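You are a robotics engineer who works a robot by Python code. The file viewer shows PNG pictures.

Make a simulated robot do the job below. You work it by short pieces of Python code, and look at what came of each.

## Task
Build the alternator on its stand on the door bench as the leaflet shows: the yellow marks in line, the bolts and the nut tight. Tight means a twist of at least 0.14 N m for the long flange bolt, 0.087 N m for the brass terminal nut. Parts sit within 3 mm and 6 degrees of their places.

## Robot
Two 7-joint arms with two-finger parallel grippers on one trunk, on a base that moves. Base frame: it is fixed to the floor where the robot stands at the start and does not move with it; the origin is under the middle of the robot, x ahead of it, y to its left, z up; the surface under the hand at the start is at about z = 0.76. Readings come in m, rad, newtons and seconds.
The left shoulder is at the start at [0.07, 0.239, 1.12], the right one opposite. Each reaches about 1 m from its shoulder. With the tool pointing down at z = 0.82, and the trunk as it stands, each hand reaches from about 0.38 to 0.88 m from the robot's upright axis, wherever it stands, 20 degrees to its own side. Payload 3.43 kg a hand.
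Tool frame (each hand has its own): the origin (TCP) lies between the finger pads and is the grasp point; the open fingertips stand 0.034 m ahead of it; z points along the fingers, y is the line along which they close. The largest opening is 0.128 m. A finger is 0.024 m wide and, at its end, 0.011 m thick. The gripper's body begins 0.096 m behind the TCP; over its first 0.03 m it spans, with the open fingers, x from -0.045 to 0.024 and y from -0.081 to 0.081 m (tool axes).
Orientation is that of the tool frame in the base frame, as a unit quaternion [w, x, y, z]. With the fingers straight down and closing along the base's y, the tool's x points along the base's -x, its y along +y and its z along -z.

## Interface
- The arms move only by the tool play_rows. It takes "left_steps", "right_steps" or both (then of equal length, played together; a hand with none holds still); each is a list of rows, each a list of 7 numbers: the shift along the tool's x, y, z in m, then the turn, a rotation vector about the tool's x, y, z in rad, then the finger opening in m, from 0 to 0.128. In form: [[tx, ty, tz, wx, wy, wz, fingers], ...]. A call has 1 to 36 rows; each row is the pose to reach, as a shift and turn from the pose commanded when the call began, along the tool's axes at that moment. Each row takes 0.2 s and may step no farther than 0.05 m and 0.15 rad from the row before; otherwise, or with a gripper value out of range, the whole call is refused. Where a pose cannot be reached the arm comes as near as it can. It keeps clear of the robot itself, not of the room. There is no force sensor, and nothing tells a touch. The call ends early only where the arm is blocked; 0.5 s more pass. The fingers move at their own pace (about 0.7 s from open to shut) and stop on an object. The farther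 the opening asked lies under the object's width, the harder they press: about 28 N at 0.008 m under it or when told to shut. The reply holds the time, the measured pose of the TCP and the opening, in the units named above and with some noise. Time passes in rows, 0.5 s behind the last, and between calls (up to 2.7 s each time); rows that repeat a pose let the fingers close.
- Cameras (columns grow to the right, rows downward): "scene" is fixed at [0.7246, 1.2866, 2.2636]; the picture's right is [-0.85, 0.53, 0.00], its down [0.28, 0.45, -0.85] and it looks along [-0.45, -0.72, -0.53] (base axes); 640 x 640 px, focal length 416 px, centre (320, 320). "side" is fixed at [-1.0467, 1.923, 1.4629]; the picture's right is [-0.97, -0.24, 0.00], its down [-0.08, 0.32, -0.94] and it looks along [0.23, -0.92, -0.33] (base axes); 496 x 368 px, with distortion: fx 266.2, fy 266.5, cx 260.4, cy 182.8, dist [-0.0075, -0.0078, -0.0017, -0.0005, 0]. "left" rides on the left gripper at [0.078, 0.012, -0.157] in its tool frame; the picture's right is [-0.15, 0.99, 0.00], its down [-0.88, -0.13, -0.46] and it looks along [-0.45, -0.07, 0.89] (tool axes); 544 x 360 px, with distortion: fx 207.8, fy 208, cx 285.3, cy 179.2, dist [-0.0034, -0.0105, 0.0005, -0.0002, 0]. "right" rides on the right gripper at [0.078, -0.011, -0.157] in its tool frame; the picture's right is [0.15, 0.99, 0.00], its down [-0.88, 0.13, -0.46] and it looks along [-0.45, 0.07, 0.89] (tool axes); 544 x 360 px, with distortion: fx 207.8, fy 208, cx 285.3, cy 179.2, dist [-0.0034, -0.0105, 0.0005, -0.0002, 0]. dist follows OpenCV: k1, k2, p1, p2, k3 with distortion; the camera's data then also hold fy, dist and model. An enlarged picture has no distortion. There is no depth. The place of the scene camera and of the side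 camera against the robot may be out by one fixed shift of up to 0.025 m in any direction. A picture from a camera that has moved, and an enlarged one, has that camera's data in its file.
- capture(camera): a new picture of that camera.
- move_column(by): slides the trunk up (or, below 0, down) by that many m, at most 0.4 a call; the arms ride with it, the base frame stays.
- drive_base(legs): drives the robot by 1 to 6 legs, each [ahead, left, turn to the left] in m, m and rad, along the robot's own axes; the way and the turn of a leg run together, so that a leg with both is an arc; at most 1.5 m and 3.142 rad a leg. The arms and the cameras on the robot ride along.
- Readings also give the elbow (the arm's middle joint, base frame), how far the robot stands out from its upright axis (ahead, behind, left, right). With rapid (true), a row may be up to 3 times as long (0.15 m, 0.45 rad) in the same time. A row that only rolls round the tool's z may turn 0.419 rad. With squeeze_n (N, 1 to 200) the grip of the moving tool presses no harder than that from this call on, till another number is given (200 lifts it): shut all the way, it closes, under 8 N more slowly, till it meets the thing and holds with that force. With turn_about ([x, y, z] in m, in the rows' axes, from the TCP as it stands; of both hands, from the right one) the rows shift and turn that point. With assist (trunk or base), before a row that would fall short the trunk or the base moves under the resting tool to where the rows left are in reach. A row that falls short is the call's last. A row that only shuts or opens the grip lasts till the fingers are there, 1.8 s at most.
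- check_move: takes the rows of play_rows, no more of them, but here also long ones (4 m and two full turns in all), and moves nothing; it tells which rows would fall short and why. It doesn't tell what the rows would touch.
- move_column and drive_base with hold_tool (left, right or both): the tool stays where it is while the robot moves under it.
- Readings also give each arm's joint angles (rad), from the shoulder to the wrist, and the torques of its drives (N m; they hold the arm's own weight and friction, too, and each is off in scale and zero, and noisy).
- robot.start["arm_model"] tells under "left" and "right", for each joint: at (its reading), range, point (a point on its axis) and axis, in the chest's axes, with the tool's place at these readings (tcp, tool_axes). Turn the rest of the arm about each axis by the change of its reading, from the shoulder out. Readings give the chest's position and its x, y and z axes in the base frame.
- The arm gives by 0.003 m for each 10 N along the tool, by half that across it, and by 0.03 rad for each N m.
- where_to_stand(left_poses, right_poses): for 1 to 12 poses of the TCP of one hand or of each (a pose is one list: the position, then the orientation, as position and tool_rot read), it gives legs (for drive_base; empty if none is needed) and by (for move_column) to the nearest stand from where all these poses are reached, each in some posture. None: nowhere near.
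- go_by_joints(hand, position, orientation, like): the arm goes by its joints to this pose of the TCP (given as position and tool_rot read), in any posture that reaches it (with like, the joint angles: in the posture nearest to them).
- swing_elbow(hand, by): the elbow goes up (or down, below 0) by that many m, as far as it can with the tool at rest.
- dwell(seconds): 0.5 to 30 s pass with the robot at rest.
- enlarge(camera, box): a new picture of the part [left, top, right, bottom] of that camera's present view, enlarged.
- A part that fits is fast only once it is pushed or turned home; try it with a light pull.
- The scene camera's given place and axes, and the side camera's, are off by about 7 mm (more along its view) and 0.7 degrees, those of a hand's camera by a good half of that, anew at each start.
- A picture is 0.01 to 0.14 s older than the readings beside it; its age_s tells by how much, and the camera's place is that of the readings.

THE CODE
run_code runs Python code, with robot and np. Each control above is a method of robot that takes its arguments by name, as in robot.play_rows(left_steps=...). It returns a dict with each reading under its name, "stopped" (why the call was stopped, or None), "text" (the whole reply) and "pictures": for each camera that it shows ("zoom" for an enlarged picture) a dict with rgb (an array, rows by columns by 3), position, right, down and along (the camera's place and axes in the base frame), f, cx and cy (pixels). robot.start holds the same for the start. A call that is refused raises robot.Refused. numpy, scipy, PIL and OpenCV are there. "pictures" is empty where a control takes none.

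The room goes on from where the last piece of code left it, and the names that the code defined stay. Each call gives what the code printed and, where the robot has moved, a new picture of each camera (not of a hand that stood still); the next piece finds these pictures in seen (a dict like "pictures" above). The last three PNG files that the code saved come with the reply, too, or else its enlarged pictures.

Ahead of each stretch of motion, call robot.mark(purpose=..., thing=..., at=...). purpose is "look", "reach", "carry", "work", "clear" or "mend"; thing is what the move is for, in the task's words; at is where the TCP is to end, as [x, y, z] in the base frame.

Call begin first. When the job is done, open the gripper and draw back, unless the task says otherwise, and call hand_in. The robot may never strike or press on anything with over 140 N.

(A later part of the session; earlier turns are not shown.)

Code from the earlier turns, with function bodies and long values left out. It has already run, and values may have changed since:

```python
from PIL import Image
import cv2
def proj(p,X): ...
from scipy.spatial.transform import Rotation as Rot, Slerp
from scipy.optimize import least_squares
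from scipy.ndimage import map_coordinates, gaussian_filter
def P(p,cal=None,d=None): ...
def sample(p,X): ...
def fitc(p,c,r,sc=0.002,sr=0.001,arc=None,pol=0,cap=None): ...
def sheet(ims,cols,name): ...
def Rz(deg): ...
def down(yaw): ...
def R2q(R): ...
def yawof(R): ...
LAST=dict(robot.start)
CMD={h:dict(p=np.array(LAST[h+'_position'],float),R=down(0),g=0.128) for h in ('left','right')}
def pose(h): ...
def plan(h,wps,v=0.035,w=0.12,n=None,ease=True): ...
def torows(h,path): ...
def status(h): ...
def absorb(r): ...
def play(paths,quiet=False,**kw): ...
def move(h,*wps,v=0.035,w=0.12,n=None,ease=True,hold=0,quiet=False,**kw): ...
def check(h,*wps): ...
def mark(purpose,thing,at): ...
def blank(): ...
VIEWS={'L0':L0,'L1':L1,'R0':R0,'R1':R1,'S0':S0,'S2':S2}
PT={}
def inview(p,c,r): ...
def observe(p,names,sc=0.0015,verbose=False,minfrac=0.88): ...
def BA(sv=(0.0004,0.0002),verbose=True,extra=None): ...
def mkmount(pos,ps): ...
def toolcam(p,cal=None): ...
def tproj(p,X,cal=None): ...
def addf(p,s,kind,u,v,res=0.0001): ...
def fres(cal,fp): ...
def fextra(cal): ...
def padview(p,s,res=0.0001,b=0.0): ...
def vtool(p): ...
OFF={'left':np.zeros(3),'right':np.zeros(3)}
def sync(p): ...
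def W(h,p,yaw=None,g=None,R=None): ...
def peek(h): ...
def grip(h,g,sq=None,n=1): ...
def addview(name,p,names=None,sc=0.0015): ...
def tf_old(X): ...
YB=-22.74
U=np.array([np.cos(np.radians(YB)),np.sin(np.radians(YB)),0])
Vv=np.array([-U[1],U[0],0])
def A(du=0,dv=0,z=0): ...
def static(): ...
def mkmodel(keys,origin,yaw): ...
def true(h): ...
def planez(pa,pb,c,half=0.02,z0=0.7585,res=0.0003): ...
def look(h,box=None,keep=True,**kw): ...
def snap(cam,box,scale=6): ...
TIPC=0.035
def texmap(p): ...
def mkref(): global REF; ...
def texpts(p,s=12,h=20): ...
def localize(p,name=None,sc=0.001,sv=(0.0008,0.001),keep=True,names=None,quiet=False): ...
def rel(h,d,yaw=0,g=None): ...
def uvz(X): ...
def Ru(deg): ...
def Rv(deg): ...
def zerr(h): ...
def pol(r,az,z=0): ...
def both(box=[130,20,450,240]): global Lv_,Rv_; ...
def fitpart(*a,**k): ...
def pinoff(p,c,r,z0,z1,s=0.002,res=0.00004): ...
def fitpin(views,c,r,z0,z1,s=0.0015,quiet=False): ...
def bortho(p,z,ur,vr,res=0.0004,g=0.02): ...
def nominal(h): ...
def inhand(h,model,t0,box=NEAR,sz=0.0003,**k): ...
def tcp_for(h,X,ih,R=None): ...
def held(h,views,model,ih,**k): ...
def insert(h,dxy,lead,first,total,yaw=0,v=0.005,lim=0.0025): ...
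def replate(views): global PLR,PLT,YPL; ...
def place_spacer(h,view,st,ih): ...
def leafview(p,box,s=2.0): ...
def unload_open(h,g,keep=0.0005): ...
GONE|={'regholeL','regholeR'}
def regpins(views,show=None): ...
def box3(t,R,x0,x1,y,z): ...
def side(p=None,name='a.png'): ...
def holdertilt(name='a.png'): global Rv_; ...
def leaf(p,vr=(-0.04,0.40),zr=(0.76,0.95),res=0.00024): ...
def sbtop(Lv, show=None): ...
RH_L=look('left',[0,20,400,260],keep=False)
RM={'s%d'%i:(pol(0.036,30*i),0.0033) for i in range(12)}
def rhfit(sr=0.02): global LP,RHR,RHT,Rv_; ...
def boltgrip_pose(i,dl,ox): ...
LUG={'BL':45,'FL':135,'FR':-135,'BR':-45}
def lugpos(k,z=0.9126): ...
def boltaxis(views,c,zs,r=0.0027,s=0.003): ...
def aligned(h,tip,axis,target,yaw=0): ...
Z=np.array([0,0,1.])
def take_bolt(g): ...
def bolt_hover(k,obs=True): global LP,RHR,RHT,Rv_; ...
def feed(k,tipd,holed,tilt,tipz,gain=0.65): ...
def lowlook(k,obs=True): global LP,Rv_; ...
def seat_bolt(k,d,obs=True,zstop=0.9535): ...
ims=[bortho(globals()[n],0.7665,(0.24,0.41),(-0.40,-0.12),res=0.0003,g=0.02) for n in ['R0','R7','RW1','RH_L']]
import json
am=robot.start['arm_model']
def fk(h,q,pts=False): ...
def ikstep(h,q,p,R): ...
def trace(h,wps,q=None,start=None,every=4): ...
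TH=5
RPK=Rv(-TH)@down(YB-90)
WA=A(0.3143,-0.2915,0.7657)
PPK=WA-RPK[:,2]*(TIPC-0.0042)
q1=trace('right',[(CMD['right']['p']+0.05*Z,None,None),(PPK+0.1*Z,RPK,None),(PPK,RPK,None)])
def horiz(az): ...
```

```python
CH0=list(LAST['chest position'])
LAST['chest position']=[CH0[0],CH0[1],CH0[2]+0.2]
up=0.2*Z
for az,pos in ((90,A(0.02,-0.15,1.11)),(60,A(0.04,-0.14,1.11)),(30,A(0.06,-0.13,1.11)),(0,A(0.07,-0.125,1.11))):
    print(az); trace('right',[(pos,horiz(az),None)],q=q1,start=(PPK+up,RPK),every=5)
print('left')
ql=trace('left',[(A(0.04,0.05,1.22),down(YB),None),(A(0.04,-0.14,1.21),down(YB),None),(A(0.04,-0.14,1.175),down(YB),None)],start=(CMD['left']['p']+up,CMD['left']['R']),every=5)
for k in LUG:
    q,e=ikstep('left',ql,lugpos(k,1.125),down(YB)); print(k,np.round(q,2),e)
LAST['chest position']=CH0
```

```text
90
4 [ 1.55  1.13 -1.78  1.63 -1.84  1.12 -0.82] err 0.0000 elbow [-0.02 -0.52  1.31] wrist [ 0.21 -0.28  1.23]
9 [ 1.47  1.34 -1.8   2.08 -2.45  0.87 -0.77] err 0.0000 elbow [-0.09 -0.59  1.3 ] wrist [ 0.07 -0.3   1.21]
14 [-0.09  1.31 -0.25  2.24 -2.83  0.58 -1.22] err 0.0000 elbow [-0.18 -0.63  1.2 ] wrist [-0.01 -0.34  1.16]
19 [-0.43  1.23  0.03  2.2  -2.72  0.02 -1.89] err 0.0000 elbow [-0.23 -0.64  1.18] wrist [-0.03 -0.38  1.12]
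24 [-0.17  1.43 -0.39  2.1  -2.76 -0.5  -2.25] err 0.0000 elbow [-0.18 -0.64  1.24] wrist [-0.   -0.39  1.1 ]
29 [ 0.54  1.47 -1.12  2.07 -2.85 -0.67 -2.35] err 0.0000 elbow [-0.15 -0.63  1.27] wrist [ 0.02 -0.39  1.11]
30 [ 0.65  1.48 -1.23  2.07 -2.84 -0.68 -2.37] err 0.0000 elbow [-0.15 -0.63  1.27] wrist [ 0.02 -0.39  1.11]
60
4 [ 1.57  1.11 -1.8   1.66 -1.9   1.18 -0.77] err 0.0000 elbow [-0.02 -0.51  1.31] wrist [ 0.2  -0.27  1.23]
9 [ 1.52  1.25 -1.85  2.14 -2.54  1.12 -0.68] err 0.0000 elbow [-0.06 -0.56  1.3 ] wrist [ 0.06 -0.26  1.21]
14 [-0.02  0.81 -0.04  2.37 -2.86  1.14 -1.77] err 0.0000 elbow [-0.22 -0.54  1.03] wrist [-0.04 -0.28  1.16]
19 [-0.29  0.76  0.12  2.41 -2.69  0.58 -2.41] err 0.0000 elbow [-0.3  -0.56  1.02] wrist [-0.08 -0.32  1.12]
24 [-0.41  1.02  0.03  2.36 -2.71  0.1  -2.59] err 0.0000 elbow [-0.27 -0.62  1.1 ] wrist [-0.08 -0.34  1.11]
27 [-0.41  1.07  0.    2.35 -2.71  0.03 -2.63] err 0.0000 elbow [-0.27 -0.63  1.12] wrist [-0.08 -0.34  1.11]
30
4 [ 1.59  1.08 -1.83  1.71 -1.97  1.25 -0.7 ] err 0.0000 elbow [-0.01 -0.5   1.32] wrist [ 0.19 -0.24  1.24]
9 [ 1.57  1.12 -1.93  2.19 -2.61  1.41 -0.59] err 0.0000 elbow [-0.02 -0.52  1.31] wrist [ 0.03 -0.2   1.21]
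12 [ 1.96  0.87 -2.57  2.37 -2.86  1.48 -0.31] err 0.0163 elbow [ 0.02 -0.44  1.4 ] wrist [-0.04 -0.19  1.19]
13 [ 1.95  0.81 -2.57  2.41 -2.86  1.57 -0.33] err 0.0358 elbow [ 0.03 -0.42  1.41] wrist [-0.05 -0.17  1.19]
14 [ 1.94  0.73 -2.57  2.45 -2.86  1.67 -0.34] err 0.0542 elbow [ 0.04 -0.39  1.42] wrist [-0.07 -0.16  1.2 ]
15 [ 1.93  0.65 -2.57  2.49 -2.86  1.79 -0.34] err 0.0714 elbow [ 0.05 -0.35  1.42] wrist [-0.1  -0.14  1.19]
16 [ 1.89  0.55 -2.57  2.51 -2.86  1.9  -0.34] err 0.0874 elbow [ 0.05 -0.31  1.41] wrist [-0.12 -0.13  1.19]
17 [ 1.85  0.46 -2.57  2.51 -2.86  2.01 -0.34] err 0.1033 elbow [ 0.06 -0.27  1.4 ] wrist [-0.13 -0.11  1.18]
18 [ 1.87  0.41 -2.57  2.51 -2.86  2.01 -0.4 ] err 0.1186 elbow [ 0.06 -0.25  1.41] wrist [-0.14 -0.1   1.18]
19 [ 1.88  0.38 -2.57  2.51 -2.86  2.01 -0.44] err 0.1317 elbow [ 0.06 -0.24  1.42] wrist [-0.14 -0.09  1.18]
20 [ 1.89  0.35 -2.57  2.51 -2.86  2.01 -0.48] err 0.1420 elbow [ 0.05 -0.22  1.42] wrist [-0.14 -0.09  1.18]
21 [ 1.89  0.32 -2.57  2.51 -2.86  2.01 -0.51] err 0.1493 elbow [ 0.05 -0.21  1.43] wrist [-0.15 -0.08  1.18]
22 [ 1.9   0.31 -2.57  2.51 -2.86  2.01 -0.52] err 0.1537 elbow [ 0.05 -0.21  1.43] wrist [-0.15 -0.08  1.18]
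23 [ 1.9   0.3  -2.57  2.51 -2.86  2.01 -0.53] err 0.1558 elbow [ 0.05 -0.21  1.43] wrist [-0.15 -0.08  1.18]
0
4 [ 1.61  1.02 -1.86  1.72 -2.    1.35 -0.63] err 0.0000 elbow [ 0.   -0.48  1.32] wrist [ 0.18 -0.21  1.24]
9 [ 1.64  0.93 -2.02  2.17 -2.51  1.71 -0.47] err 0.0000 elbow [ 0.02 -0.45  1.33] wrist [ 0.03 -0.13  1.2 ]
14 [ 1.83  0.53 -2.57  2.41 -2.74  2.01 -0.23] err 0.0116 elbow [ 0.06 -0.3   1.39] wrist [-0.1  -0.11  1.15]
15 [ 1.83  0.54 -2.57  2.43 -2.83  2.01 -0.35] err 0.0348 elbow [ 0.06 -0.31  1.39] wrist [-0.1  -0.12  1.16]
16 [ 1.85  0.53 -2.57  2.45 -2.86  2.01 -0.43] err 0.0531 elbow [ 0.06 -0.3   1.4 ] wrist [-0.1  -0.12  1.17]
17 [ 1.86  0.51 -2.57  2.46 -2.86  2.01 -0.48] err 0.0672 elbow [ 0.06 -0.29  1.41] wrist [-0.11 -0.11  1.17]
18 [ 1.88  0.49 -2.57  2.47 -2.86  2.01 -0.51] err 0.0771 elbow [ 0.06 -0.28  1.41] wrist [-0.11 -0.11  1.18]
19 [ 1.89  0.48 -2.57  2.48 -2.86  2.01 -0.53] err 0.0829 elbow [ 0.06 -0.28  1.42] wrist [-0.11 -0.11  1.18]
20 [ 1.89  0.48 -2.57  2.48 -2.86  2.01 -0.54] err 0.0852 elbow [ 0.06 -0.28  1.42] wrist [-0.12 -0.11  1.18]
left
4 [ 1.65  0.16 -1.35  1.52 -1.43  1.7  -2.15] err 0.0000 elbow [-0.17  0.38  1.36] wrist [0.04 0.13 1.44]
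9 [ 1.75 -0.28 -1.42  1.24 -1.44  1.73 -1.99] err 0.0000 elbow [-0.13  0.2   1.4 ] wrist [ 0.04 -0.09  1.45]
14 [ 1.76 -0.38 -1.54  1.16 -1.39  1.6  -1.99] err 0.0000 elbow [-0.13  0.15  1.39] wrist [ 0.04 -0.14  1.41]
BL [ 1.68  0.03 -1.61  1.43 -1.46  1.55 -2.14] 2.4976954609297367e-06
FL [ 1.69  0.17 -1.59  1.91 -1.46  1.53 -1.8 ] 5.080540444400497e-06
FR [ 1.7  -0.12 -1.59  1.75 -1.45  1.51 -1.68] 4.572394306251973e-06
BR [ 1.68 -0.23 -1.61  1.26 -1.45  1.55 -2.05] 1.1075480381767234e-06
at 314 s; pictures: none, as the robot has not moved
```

```python
UP=0.16
LAST['chest position']=[CH0[0],CH0[1],CH0[2]+UP]; up=UP*Z
# wrench frame: z from T-bar to socket, x along the bar, origin at the bar's centre
RW0=np.c_[U,np.cross(Vv,U),Vv]; PW0=A(0.3143,-0.3435,0.7657)
WIH=(RPK.T@(PW0-PPK),RPK.T@RW0)
RL=Ru(-45)@down(YB); PWH=A(0.03,-0.06,1.16)
RWH=RL.copy()
def right_for(PW,RW): R=RW@WIH[1].T; return PW-R@WIH[0],R
ph,Rh=right_for(PWH,RWH); print(np.round(uvz(ph),3),np.round([[Rh[:,i]@U,Rh[:,i]@Vv,Rh[2,i]] for i in range(3)],2))
mid1=(A(0.2,-0.27,1.06),Rz(-70)@RPK,None); mid2=(A(0.09,-0.2,1.13),Ru(22)@Rz(-135)@down(YB-90),None)
qh=trace('right',[mid1,mid2,(ph,Rh,None)],q=q1,start=(PPK+up,RPK),every=4)
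ROBS=Ru(45)@down(YB-270); q,e=ikstep('right',qh,A(0,-0.165,0.994),ROBS); print('obs',np.round(q,2),e)
print('left')
ql=trace('left',[(PWH-RL[:,2]*0.08,RL,None),(PWH-RL[:,2]*0.015,RL,None)],start=(CMD['left']['p']+up,CMD['left']['R']),every=3)
for k in LUG:
    q,e=ikstep('left',ql,lugpos(k,1.125),down(YB)); print(k,np.round(q,2),e)
LAST['chest position']=CH0
```

```text
[ 0.033 -0.118  1.145] [[ 0.   -0.71 -0.71]
 [-1.   -0.06  0.06]
 [-0.09  0.7  -0.7 ]]
3 [ 1.57  1.02 -1.77  1.35 -1.6   1.32 -0.64] err 0.0000 elbow [ 0.   -0.48  1.27] wrist [ 0.27 -0.29  1.21]
7 [ 1.65  1.08 -1.77  1.54 -1.62  1.44 -0.04] err 0.0000 elbow [-0.01 -0.5   1.29] wrist [ 0.23 -0.27  1.25]
11 [ 1.72  1.11 -1.75  1.69 -1.59  1.56  0.55] err 0.0000 elbow [-0.02 -0.51  1.31] wrist [ 0.2  -0.25  1.29]
15 [ 1.76  1.17 -1.7   1.79 -1.43  1.56  1.03] err 0.0000 elbow [-0.04 -0.53  1.31] wrist [ 0.17 -0.27  1.32]
19 [ 1.79  1.25 -1.66  1.93 -1.3   1.46  1.52] err 0.0000 elbow [-0.06 -0.56  1.31] wrist [ 0.13 -0.28  1.35]
23 [ 1.79  1.31 -1.64  2.06 -1.23  1.28  2.03] err 0.0000 elbow [-0.08 -0.58  1.31] wrist [ 0.09 -0.29  1.35]
27 [ 1.76  1.34 -1.65  2.12 -1.11  1.09  2.38] err 0.0000 elbow [-0.09 -0.59  1.3 ] wrist [ 0.07 -0.29  1.33]
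31 [ 1.74  1.35 -1.66  2.18 -1.09  0.94  2.59] err 0.0000 elbow [-0.09 -0.59  1.3 ] wrist [ 0.06 -0.29  1.31]
33 [ 1.73  1.35 -1.67  2.19 -1.09  0.91  2.63] err 0.0000 elbow [-0.09 -0.59  1.3 ] wrist [ 0.05 -0.28  1.31]
obs [ 1.49  1.48 -1.88  2.28 -1.39  0.57  2.51] 3.845583879830303e-06
left
2 [ 1.49  0.35 -1.23  1.55 -1.33  1.54 -2.31] err 0.0000 elbow [-0.21  0.45  1.26] wrist [0.04 0.25 1.36]
5 [ 1.53  0.25 -1.17  1.56 -1.26  1.48 -2.19] err 0.0000 elbow [-0.19  0.42  1.27] wrist [0.03 0.19 1.4 ]
8 [ 1.46  0.17 -1.13  1.59 -1.26  1.33 -2.13] err 0.0000 elbow [-0.17  0.39  1.25] wrist [0.03 0.15 1.38]
11 [ 1.4   0.12 -1.18  1.6  -1.33  1.26 -2.12] err 0.0000 elbow [-0.16  0.37  1.22] wrist [0.03 0.12 1.34]
BL [ 1.67  0.02 -1.49  1.41 -1.49  1.67 -2.14] 2.479409822135947e-06
FL [ 1.67  0.16 -1.46  1.89 -1.43  1.66 -1.8 ] 2.754868659613883e-06
FR [ 1.71 -0.12 -1.49  1.73 -1.42  1.62 -1.68] 2.9759373174444267e-06
BR [ 1.69 -0.24 -1.49  1.24 -1.48  1.65 -2.06] 4.218816470576171e-06
at 314 s; pictures: none, as the robot has not moved
```

```python
mark('clear','long flange bolt',true('right')+0.05*Z)
unload_open('right',0.022)
PPK=WA-RPK[:,2]*(TIPC-0.004)
mark('reach','T-wrench',PPK)
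move('right',rel('right',[0.001,-0.002,0.035]),W('right',A(0.17,-0.18,0.975),R=Rv(-2)@down(YB-68),g=0.027),W('right',PPK-RPK[:,2]*0.085-0.008*U,R=Rv(-5)@down(YB-88)),W('right',PPK-RPK[:,2]*0.03,R=RPK),W('right',PPK+0.003*Z,R=RPK),v=0.035)
Rv_=look('right',[100,0,460,240],keep=False); RW2=Rv_
print('to go mm',np.round((PPK-true('right'))*1e3,2))
Image.fromarray(bortho(Rv_,0.7657,(0.24,0.41),(-0.38,-0.13),res=0.00016,g=0.01)).save('a.png')
```

```text
right p [ 0.6783 -0.5283  0.7991] yaw -112.6 err mm [-1.6  1.9  0.9] mrad [1.9 1.7 2.1] g 0.0267 
   q [ 1.55  1.   -1.77  1.28 -1.58  1.29 -0.88] tau [21.47, 2.19, 7.37, -1.16, -0.26, -0.15, 0.16] elbow [0.3287, -0.5812, 1.1111]
right_197 0 circles med px 0.00 out [] 47 grain med mm 0.19 d [-0.61 -0.9   0.35  1.06 -1.71 -0.91]
right true [ 0.6791 -0.528   0.7995] yaw -112.58 off mm [-0.84  2.21  1.27] mrad [1.5 3.1 2.8] reading-true [-0.81 -0.27 -0.35]
to go mm [ 0.24 -1.31 -2.87]
at 319 s; pictures: scene, right, side, a.png
```

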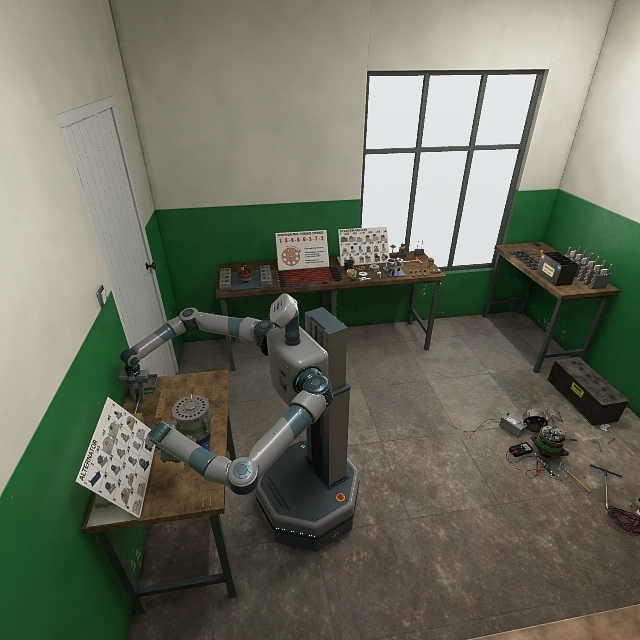

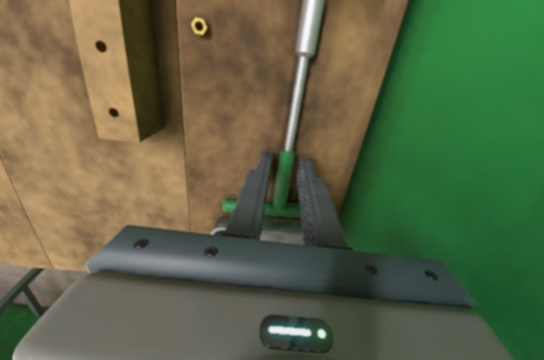

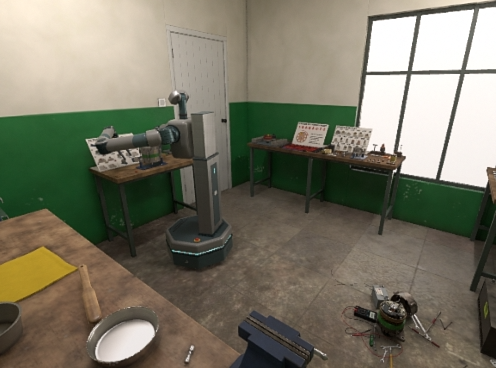

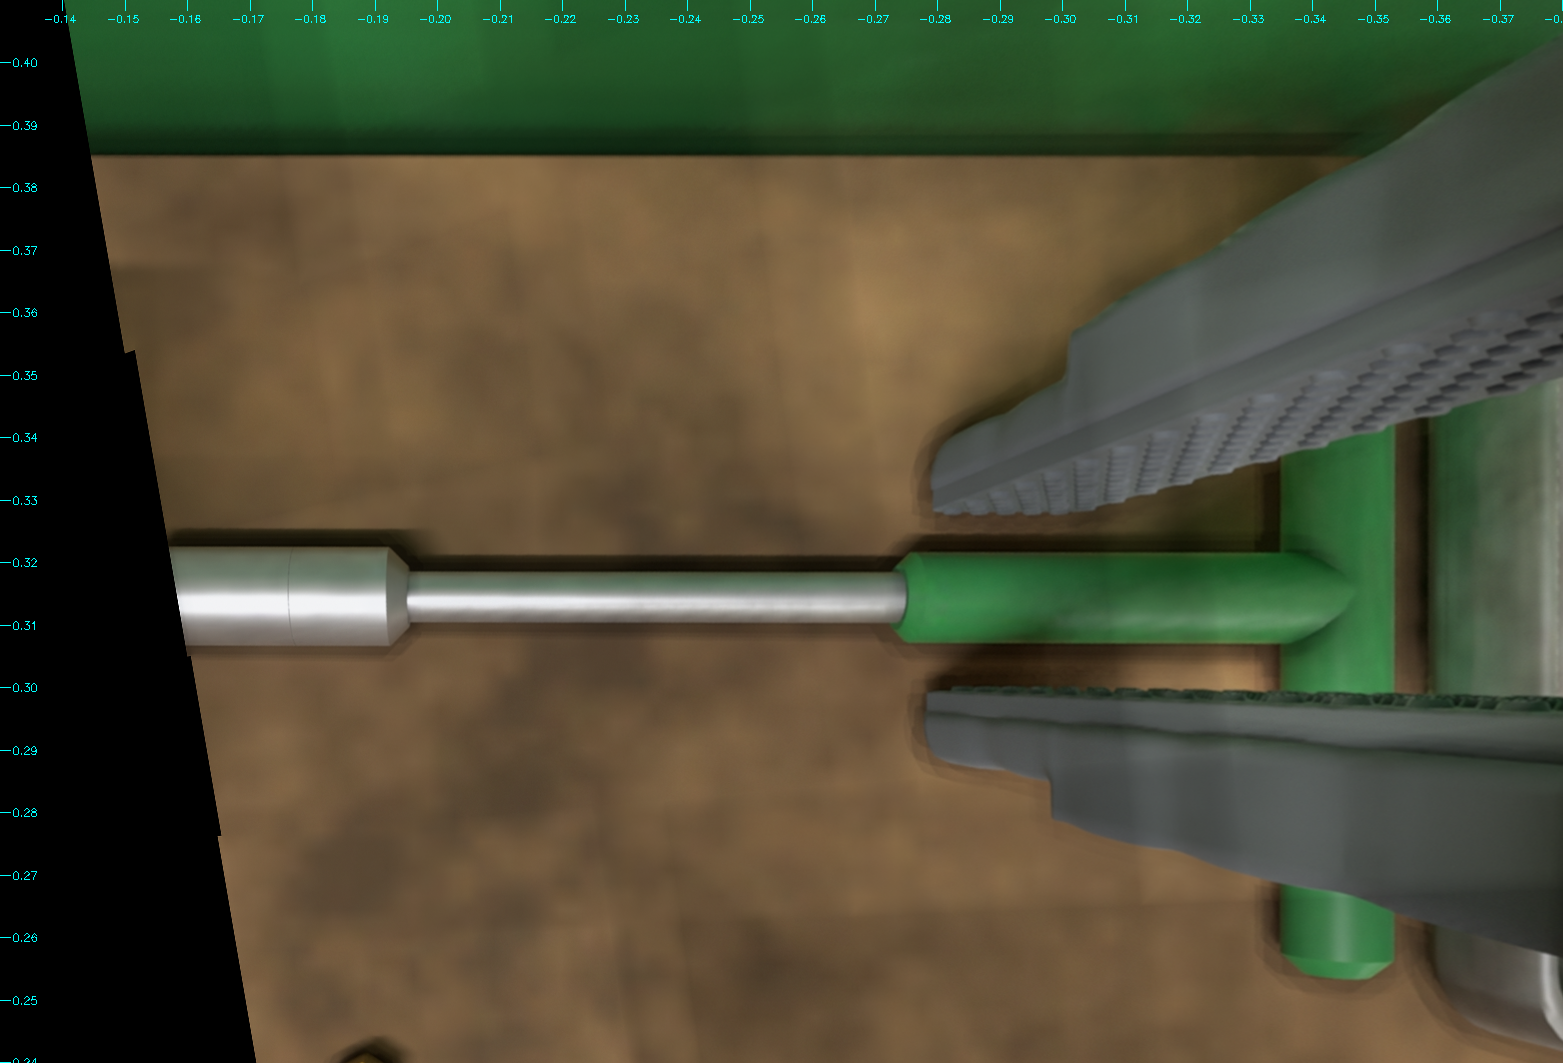

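```python
mark('reach','T-wrench',PPK)
play({'right':[rel('right',[0.0002,-0.0009,-0.0029],g=0.02)]},quiet=True)
grip('right',0.0,sq=200)
Rv_=look('right',[100,0,460,240],keep=False); RW3=Rv_; PICK=dict(cmd=dict(CMD['right']),tool=vtool(Rv_))
print('to go mm',np.round((PPK-true('right'))*1e3,2))
if 0.012<LAST['right_gripper_width']<0.016:
    mark('carry','T-wrench',true('right')+0.185*Z-0.01*U)
    move('right',rel('right',0.008*Z),rel('right',0.025*Z-0.01*U),v=0.012,quiet=True)
    print(LAST['right_gripper_width'])
    RW4=look('right',[100,0,460,240],keep=False)
    def toolortho(p,z,xr,yr,res=0.00015,g=0.01):
        tt,Rt=vtool(p); Xg,Yg=np.meshgrid(np.arange(xr[1],xr[0],-res),np.arange(yr[0],yr[1],res))
        im=np.clip(sample(p,tt+Xg[...,None]*Rt[:,0]+Yg[...,None]*Rt[:,1]+z*Rt[:,2]),0,255).astype(np.uint8)
        for x in np.arange(np.ceil(xr[0]/g)*g,xr[1],g): k=int(round((xr[1]-x)/res)); cv2.line(im,(k,0),(k,10),(0,255,255)); cv2.putText(im,'%.0f'%(x*1e3),(k-10,22),0,0.36,(0,255,255))
        for y in np.arange(np.ceil(yr[0]/g)*g,yr[1],g): k=int(round((y-yr[0])/res)); cv2.line(im,(0,k),(10,k),(0,255,255)); cv2.putText(im,'%.0f'%(y*1e3),(12,k+4),0,0.36,(0,255,255))
        return im
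    sheet([toolortho(p,0.0305,(-0.07,0.14),(-0.03,0.03)) for p in (RW3,RW4)],1,'a.png')
```

```text
right opening 0.0135 t 320.5
right_198 0 circles med px 0.00 out [] 58 grain med mm 0.14 d [-0.38 -0.47 -0.21  1.   -0.89 -0.38]
right true [ 0.6794 -0.53    0.7965] yaw -113.01 off mm [-0.79  1.18  1.25] mrad [ 4.5  4.3 -4.6] reading-true [-0.55 -1.04  0.37]
to go mm [-0.01  0.62  0.05]
0.0135
right_199 0 circles med px 0.00 out [] 73 grain med mm 0.14 d [-0.27  0.16 -1.11  0.36 -0.74 -0.45]
right true [ 0.6703 -0.5254  0.8218] yaw -112.97 off mm [-0.59  1.85  1.5 ] mrad [ 4.8  3.8 -3.8] reading-true [-0.53 -1.07  0.52]
at 322 s; pictures: scene, right, side, a.png
```

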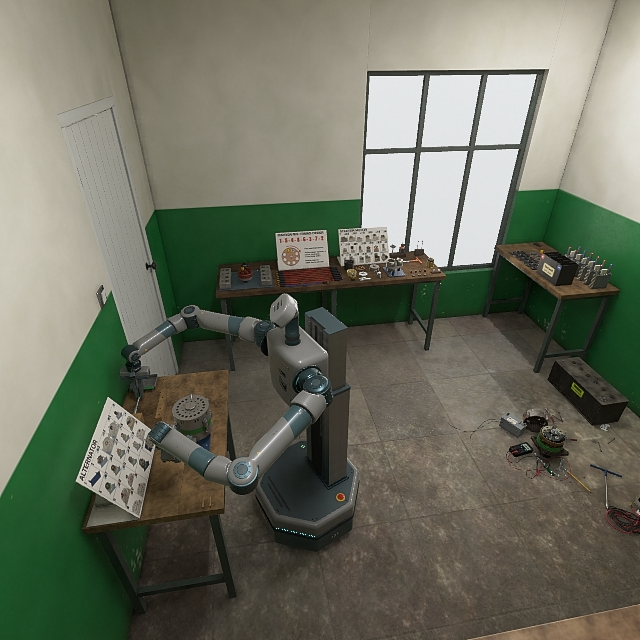

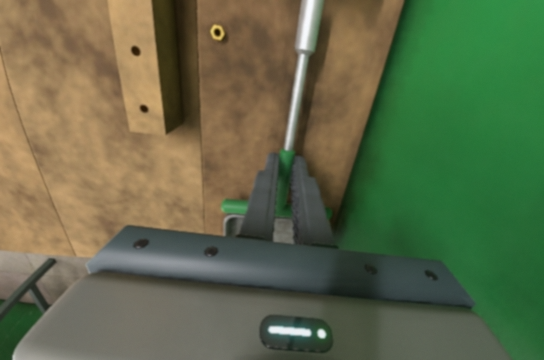

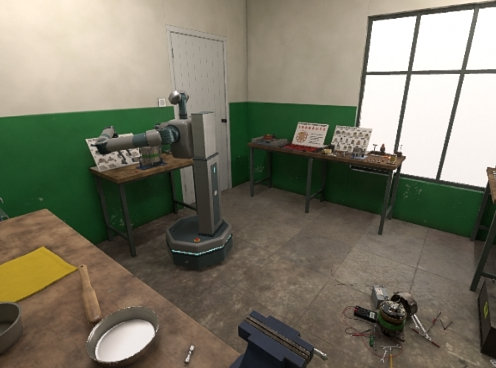

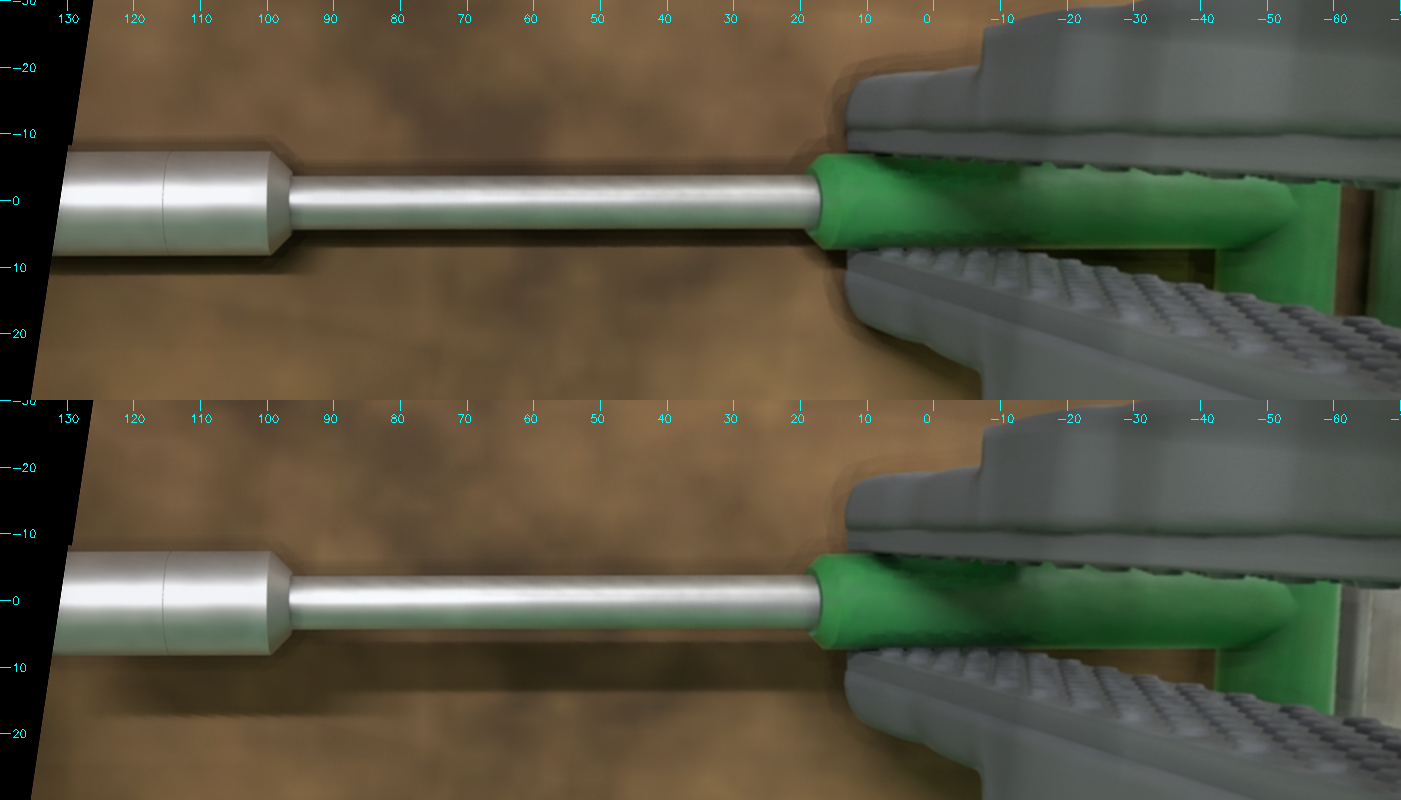

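```python
def column(by):
    r=robot.move_column(by=by); absorb(r); print(r['text'][:700])
    for h in CMD: CMD[h]['p']=CMD[h]['p']+by*Z
mark('carry','T-wrench',true('right')+UP*Z)
column(UP); status('left'); status('right')
RW5=look('right',[100,0,460,240],keep=False)
LW1=look('left',[0,0,400,300],keep=False)
tt,Rt=vtool(RW3); WIH=(Rt.T@(A(0.3144,-0.3437,0.7661)-tt),Rt.T@RW0); print(WIH)
WIH=(np.array([-0.0514,0.0,WIH[0][2]]),WIH[1])
def wrench_from(p,ih): tt,Rt=vtool(p); return tt+Rt@ih[0],Rt@ih[1]
PW,RW=wrench_from(RW5,WIH); WL=0.1902
def planeview(p,c,ex,ey,hx,hy,res):
    Xg,Yg=np.meshgrid(np.arange(-hx,hx,res),np.arange(hy,-hy,-res))
    im=np.clip(sample(p,c+Xg[...,None]*ex+Yg[...,None]*ey),0,255).astype(np.uint8)
    cv2.drawMarker(im,(int(round(hx/res)),int(round(hy/res))),(255,0,255),cv2.MARKER_CROSS,9,1); return im
end=PW+RW[:,2]*WL; print(uvz(end),proj(LW1,end))
im=planeview(LW1,end,-RW[:,0],Z,0.015,0.015,0.00004)
Image.fromarray(np.clip((im/255.)**0.6*255,0,255).astype(np.uint8)).save('a.png')
```

```text
t: 324.2
left_position: [0.6239, 0.0269, 1.0603]
left_tool_rot: [-0.044, 0.192, 0.957, -0.212]
left_gripper_width: 0.0501
left_joint angles: [1.389, 0.44, -1.286, 1.536, -1.403, 1.494, -2.463]
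left_joint torques: [29.53, -0.38, 9.85, 1.9, 0.52, -0.14, 0.05]
left_elbow: [0.4662, 0.3913, 1.2151]
right_position: [0.6708, -0.5266, 0.9796]
right_tool_rot: [0.033, 0.833, 0.551, 0.023]
right_gripper_width: 0.0135
right_joint angles: [1.588, 1.023, -1.77, 1.342, -1.576, 1.33, -0.845]
right_joint torques: [22.92, 1.65, 8.39, -1.19, -0.22, 0.05, 0.14]
right_elbow: [0.3199, -0.5886, 1.2789]
trunk travel left (down, up): [-0.76, 0.18]
robot x, y, heading: [0.0002, 0.0007, 0.005]
stands out: [0.732, 0.29
left p [0.6239 0.0269 1.0603] yaw -22.6 err mm [-0.3  0.3  2.1] mrad [0.9 2.7 0.3] g 0.0501 
   q [ 1.39  0.44 -1.29  1.54 -1.4   1.49 -2.46] tau [29.53, -0.38, 9.85, 1.9, 0.52, -0.14, 0.05] elbow [0.4662, 0.3913, 1.2151]
right p [ 0.6708 -0.5266  0.9796] yaw -113.0 err mm [-0.1  0.7 -0.7] mrad [ 4.4  5.5 -5. ] g 0.0135 
   q [ 1.59  1.02 -1.77  1.34 -1.58  1.33 -0.84] tau [22.92, 1.65, 8.39, -1.19, -0.22, 0.05, 0.14] elbow [0.3199, -0.5886, 1.2789]
right_200 1 circles med px 0.38 out [] 135 grain med mm 0.14 d [-0.61  0.1  -0.09 -0.15 -0.86 -0.84]
right true [ 0.6703 -0.5256  0.9809] yaw -112.99 off mm [-0.63  1.72  0.61] mrad [ 5.2  4.2 -4.1] reading-true [ 0.51 -1.04 -1.29]
left_201 2 circles med px 0.18 out [] 214 grain med mm 0.19 d [-1.69 -1.14 -0.47  0.07 -0.39  0.82]
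left true [0.6245 0.027  1.0586] yaw -22.62 off mm [0.31 0.41 0.36] mrad [-0.6  3.3  0.8] reading-true [-0.62 -0.07  1.74]
(array([-0.0517,  0.0003,  0.0304]), array([[ 0.0046, -0.0024,  1.    ],
       [ 0.9967, -0.0815, -0.0048],
       [ 0.0815,  0.9967,  0.0021]]))
[ 0.304  -0.1526  0.9505] [[1479.7757 1626.0679]]
at 324 s; pictures: scene, right, left, side, a.png
```

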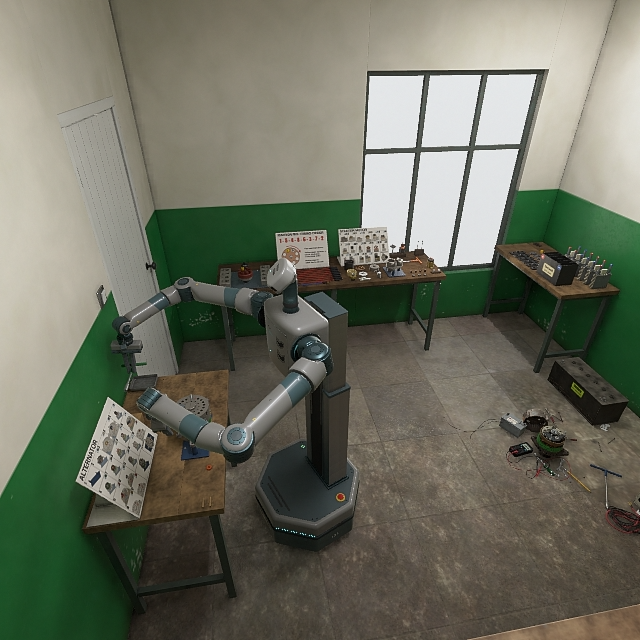

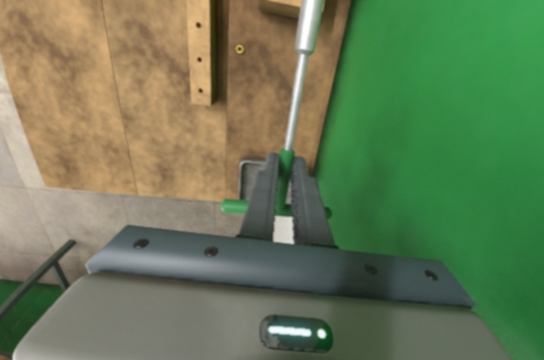

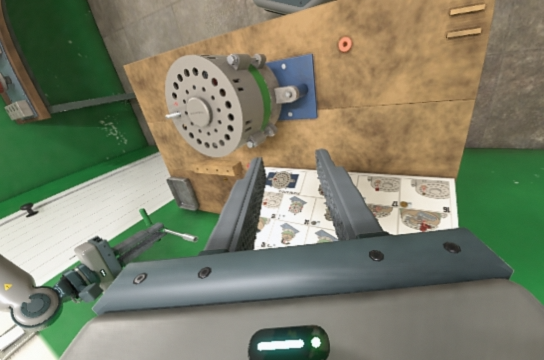

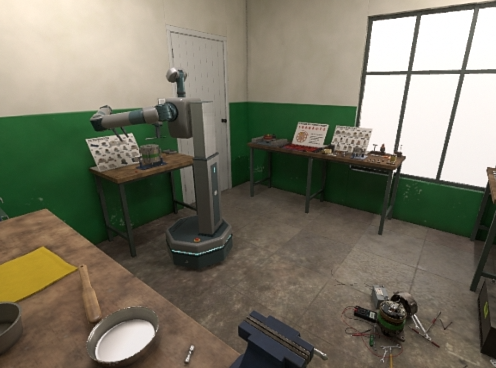

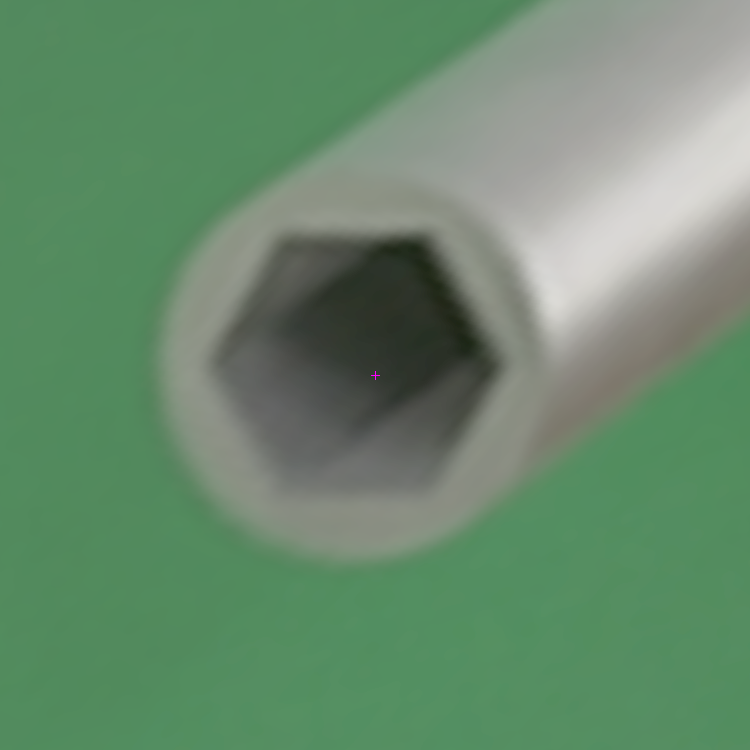

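```python
nominal('right'); OFF['right'][1]+=0.0005; nominal('left')
PWH=A(0.03,-0.06,1.15); RWH=RL.copy()
ph,Rh=right_for(PWH,RWH)
wr=[W('right',A(0.245,-0.285,1.01),R=Rz(-30)@RPK),W('right',A(0.17,-0.255,1.06),R=Ru(5)@Rz(-80)@RPK),W('right',A(0.085,-0.185,1.115),R=Ru(25)@Rz(-138)@RPK),W('right',ph,R=Rh)]
pr=plan('right',wr,v=0.035,w=0.125)
pts=np.array([[0.139,0,0.03],[-0.052,0.061,0.035],[-0.052,-0.061,0.025],[0.097,0,-0.17],[0,0.08,-0.1],[0,-0.08,-0.1]])
X=np.array([[uvz(p+R@x) for x in pts] for p,R,g_ in pr]); print(len(pr),'max u',X[:,:,0].max(0),'min z',X[:,:,2].min(0)); print('socket',np.round(X[::4,0],3))
pl=plan('left',[W('left',PWH-RL[:,2]*0.14+0.01*Z,R=Ru(-40)@down(YB),g=0.036),W('left',PWH-RL[:,2]*0.075,R=RL)],n=len(pr))
print(robot.check_move(right_steps=torows('right',pr[:36]),left_steps=torows('left',pl[:36]))['text'])
```

```text
33 max u [0.3259 0.3642 0.2418 0.2881 0.3723 0.2129] min z [0.9512 0.9515 0.9508 1.1504 1.0877 1.0737]
socket [[ 0.306 -0.154  0.951]
 [ 0.316 -0.16   0.967]
 [ 0.326 -0.188  0.997]
 [ 0.314 -0.225  1.026]
 [ 0.272 -0.256  1.04 ]
 [ 0.206 -0.268  1.044]
 [ 0.122 -0.25   1.03 ]
 [ 0.055 -0.214  1.018]
 [ 0.03  -0.196  1.015]]
every row is in reach
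at 324 s; pictures: scene, side
```

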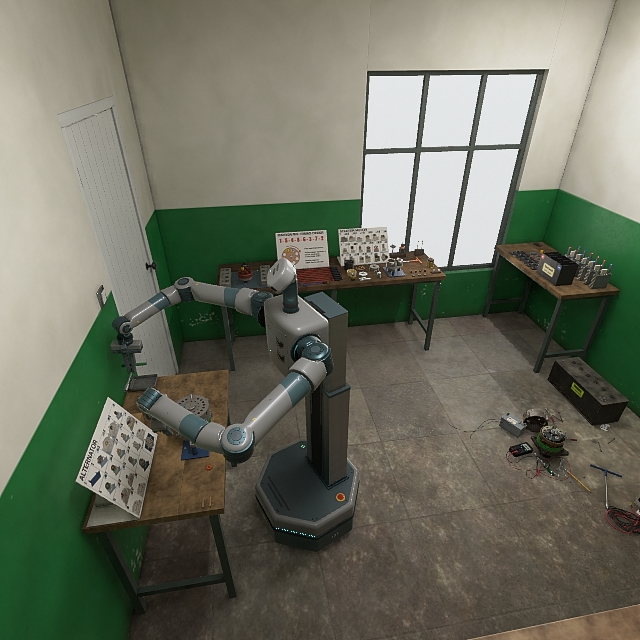

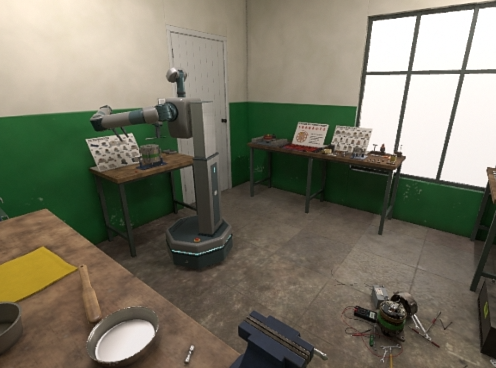

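```python
bar=np.array([[-0.052,y,0.03+0.08*y] for y in np.linspace(-0.061,0.061,13)]); tips=np.array([[x,y,0.035] for x in(-0.012,0.012) for y in (-0.03,-0.018,0.018,0.03)])
dm=min(np.linalg.norm((a[0]+bar@a[1].T)[:,None]-(b[0]+tips@b[1].T)[None],axis=-1).min() for a,b in zip(pr,pl)); print('min distance',dm)
if dm>0.03:
    mark('carry','T-wrench',ph)
    play({'right':pr,'left':pl})
    RW6=look('right',[0,0,544,240],keep=False)
    LW2=look('left',[0,0,544,260],keep=False)
    PW,RW=wrench_from(RW6,WIH); tl,Rl=vtool(LW2)
    print('wrench in left tool',np.round(Rl.T@(PW-tl)*1e3,2),np.round(Rot.from_matrix(Rl.T@RW).as_rotvec()*1e3,1))
    sheet([toolortho(RW6,0.0305,(-0.07,0.14),(-0.03,0.03)),planeview(LW2,PW,RW[:,0],-RW[:,1],0.105,0.04,0.00015)],1,'a.png')
```

```text
min distance 0.04306211755936731
right p [ 0.4883 -0.2606  1.1372] yaw 70.7 err mm [-1.1  2.   3.4] mrad [-1.2  5.6  5.1] g 0.0135 
   q [ 1.69  1.36 -1.63  2.21 -1.13  0.9   2.66] tau [12.15, -0.06, 8.15, -1.0, 0.42, -1.02, 0.1] elbow [0.1906, -0.65, 1.2922]
left p [ 0.5294 -0.1585  1.2036] yaw -22.8 err mm [-1.   0.2  2.4] mrad [ 2.6 -3.1  1.6] g 0.0371 
   q [ 1.44  0.2  -1.13  1.62 -1.27  1.32 -2.13] tau [29.17, -1.8, 9.64, 0.27, 0.39, -0.63, 0.07] elbow [0.493, 0.2971, 1.2396]
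right_202 0 circles med px 0.00 out [] 0 grain med mm 0.00 d [0. 0. 0. 0. 0. 0.]
right true [ 0.4877 -0.2595  1.136 ] yaw 70.50 off mm [-1.72  3.07  2.18] mrad [-0.8  4.3  2.3] reading-true [ 0.58 -1.08  1.19]
left_203 2 circles med px 0.18 out [] 180 grain med mm 0.18 d [-0.93  0.62 -0.65  0.24 -0.68  0.49]
left true [ 0.5296 -0.1576  1.2024] yaw -22.78 off mm [-0.86  1.04  1.18] mrad [ 2.4 -4.3  2.3] reading-true [-0.16 -0.87  1.19]
wrench in left tool [ 1.81 -0.65 73.56] [ 6.2  4.7 -4.8]
at 332 s; pictures: scene, right, left, side, a.png
```

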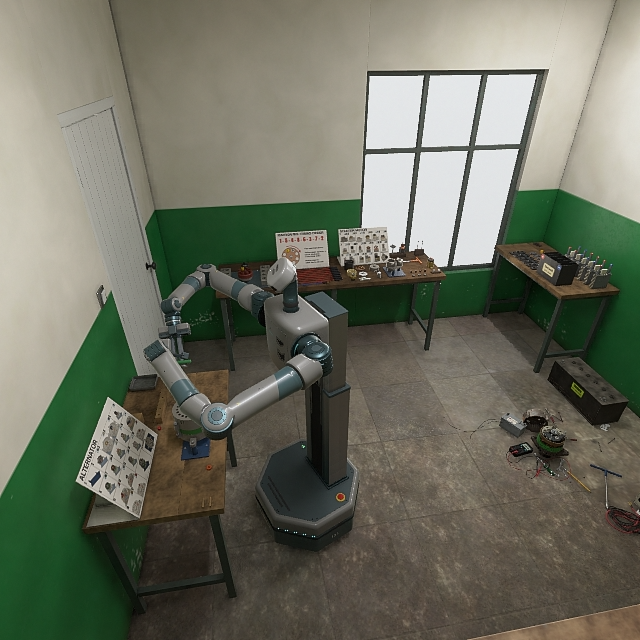

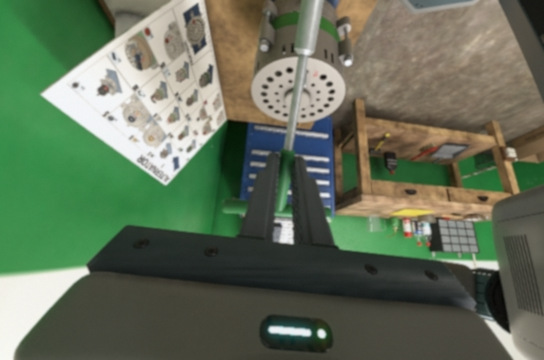

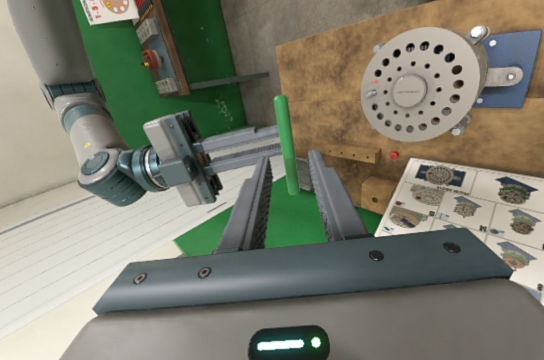

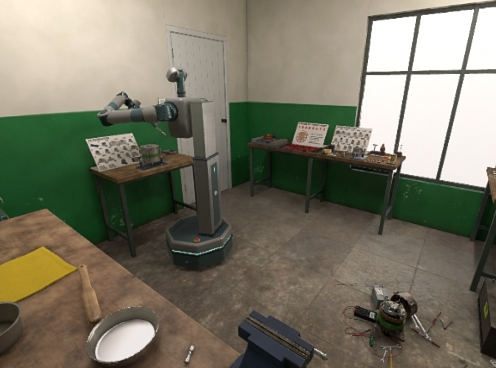

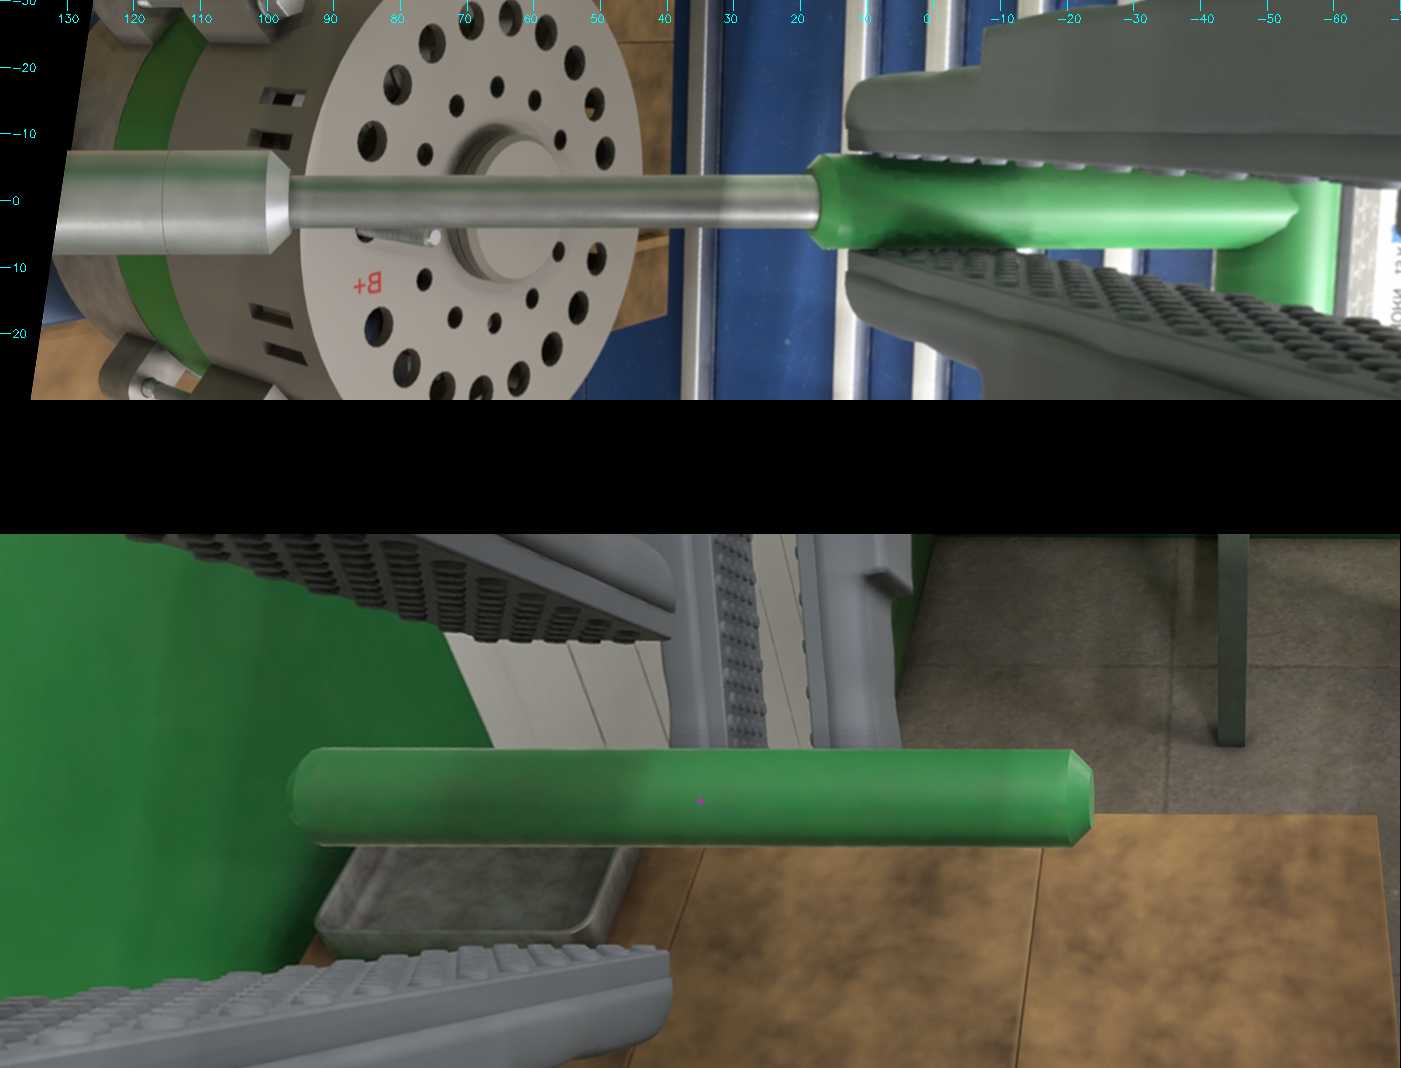

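```python
t0=np.array([0.3286,-0.4806,0.8203]); R0_=Rz(-22.81)
big=[]
for i in range(18):
    az=-66+i*(312-4)/17
    try:
        f=fitc(RH_L,t0+R0_@pol(0.0567,az),0.0056,sc=0.004,sr=0.0004); x=R0_.T@(f['c']-t0); big.append((np.hypot(*x[:2]),np.degrees(np.arctan2(x[1],x[0])),f['r'],f['frac']))
    except Exception as e: print(i,e)
print(np.round(big,4))
```

```text
[[   0.0572  -65.8769    0.0056    1.    ]
 [   0.0573  -47.9556    0.0056    0.9529]
 [   0.0573  -30.0602    0.0056    1.    ]
 [   0.0572  -12.1268    0.0056    1.    ]
 [   0.0572    5.8093    0.0056    1.    ]
 [   0.0571   23.7485    0.0056    1.    ]
 [   0.0569   41.7137    0.0056    1.    ]
 [   0.0569   59.7768    0.0056    1.    ]
 [   0.0568   77.8759    0.0056    1.    ]
 [   0.0568   95.9402    0.0056    1.    ]
 [   0.0568  113.9718    0.0056    1.    ]
 [   0.0568  132.0174    0.0056    0.9688]
 [   0.0567  150.0715    0.0056    0.8878]
 [   0.0568  168.0848    0.0056    0.8265]
 [   0.0568 -173.8768    0.0056    0.8367]
 [   0.0568 -155.8222    0.0056    0.8763]
 [   0.0569 -137.7286    0.0056    0.8526]
 [   0.057  -119.704     0.0056    1.    ]]
at 332 s; pictures: none, as the robot has not moved
```

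```python
for i in range(18): RM['b%d'%i]=(pol(0.057,-66+18*i),0.0056)
RHT,RHR=fitpart(RM,[LW2,LW1],A(0.0002,-0.0003,0.9446),Rz(-22.85),sc=0.0015,sig_r=(0.0005,0.0005,0.005),sig_t=(0.001,0.001,0.0002))
def set_housing():
    for k,m in RM.items(): PT['H_'+k]=dict(c=RHT+RHR@m[0],r=m[1])
set_housing()
_static=static
def static(): return [k for k in _static() if not k.startswith('H_')]+[k for k in PT if k.startswith('H_') and k not in GONE]
for p in (RW6,LW2): localize(p,keep=False); sync(p)
PW,RW=wrench_from(RW6,WIH); tl,Rl=vtool(LW2)
print('wrench in left tool',np.round(Rl.T@(PW-tl)*1e3,2),np.round(Rot.from_matrix(Rl.T@RW).as_rotvec()*1e3,1))
def baredges(p,PW,RW,xs=(-0.045,0.045),r=0.0073):
    """offset of the T-bar along the wrench's y, at two places along the bar"""
    out=[]
    for x in xs:
        Yg,Xg=np.meshgrid(np.arange(-0.012,0.012,0.00004),np.linspace(x-0.006,x+0.006,30))
        im=np.sqrt(np.maximum(sample(p,PW+Xg[...,None]*RW[:,0]+Yg[...,None]*RW[:,1]),1)); im=gaussian_filter(im,(1,3,0))
        gr=np.median(np.linalg.norm(np.gradient(im,axis=1),axis=-1),0); y=Yg[0]; best=(0,0,0)
        for rr in np.arange(r-0.0004,r+0.0004,0.00002):
            o=np.arange(-0.003,0.003,0.00002); v=np.sqrt(np.interp(o-rr,y,gr)*np.interp(o+rr,y,gr)); i=v.argmax()
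            if v[i]>best[0]: best=(v[i],o[i],rr)
        out.append(best[1:])
    return np.array(out)
print(baredges(LW2,PW,RW)*1e3)
Image.fromarray(planeview(LW2,PW,RW[:,0],-RW[:,1],0.07,0.015,0.0001)).save('a.png')
```

```text
part t [ 0.5047 -0.1405  0.9444] rel axis (u,v) mm [ 0.24 -0.36] yaw -22.79 tilt(z axis xy) mrad [-0.1  0.2] sd [0.02 0.03 0.05 0.43 0.44 0.36]
     {'l': (59, 0.5)}
right_202 0 circles med px 0.00 out [] 0 grain med mm 0.00 d [0. 0. 0. 0. 0. 0.]
right true [ 0.4877 -0.2595  1.136 ] yaw 70.50 off mm [-1.72  3.07  2.18] mrad [-0.8  4.3  2.3] reading-true [ 0.58 -1.08  1.19]
left_203 31 circles med px 0.23 out [] 180 grain med mm 0.17 d [-0.93  0.77 -0.65  0.36 -0.71  0.55]
left true [ 0.5296 -0.1576  1.2023] yaw -22.79 off mm [-0.84  1.06  1.06] mrad [ 2.2 -4.2  2.2] reading-true [-0.19 -0.89  1.3 ]
wrench in left tool [ 1.82 -0.74 73.5 ] [ 6.1  4.7 -4.9]
[[-0.76  7.24]
 [-0.42  7.3 ]]
at 332 s; pictures: a.png
```

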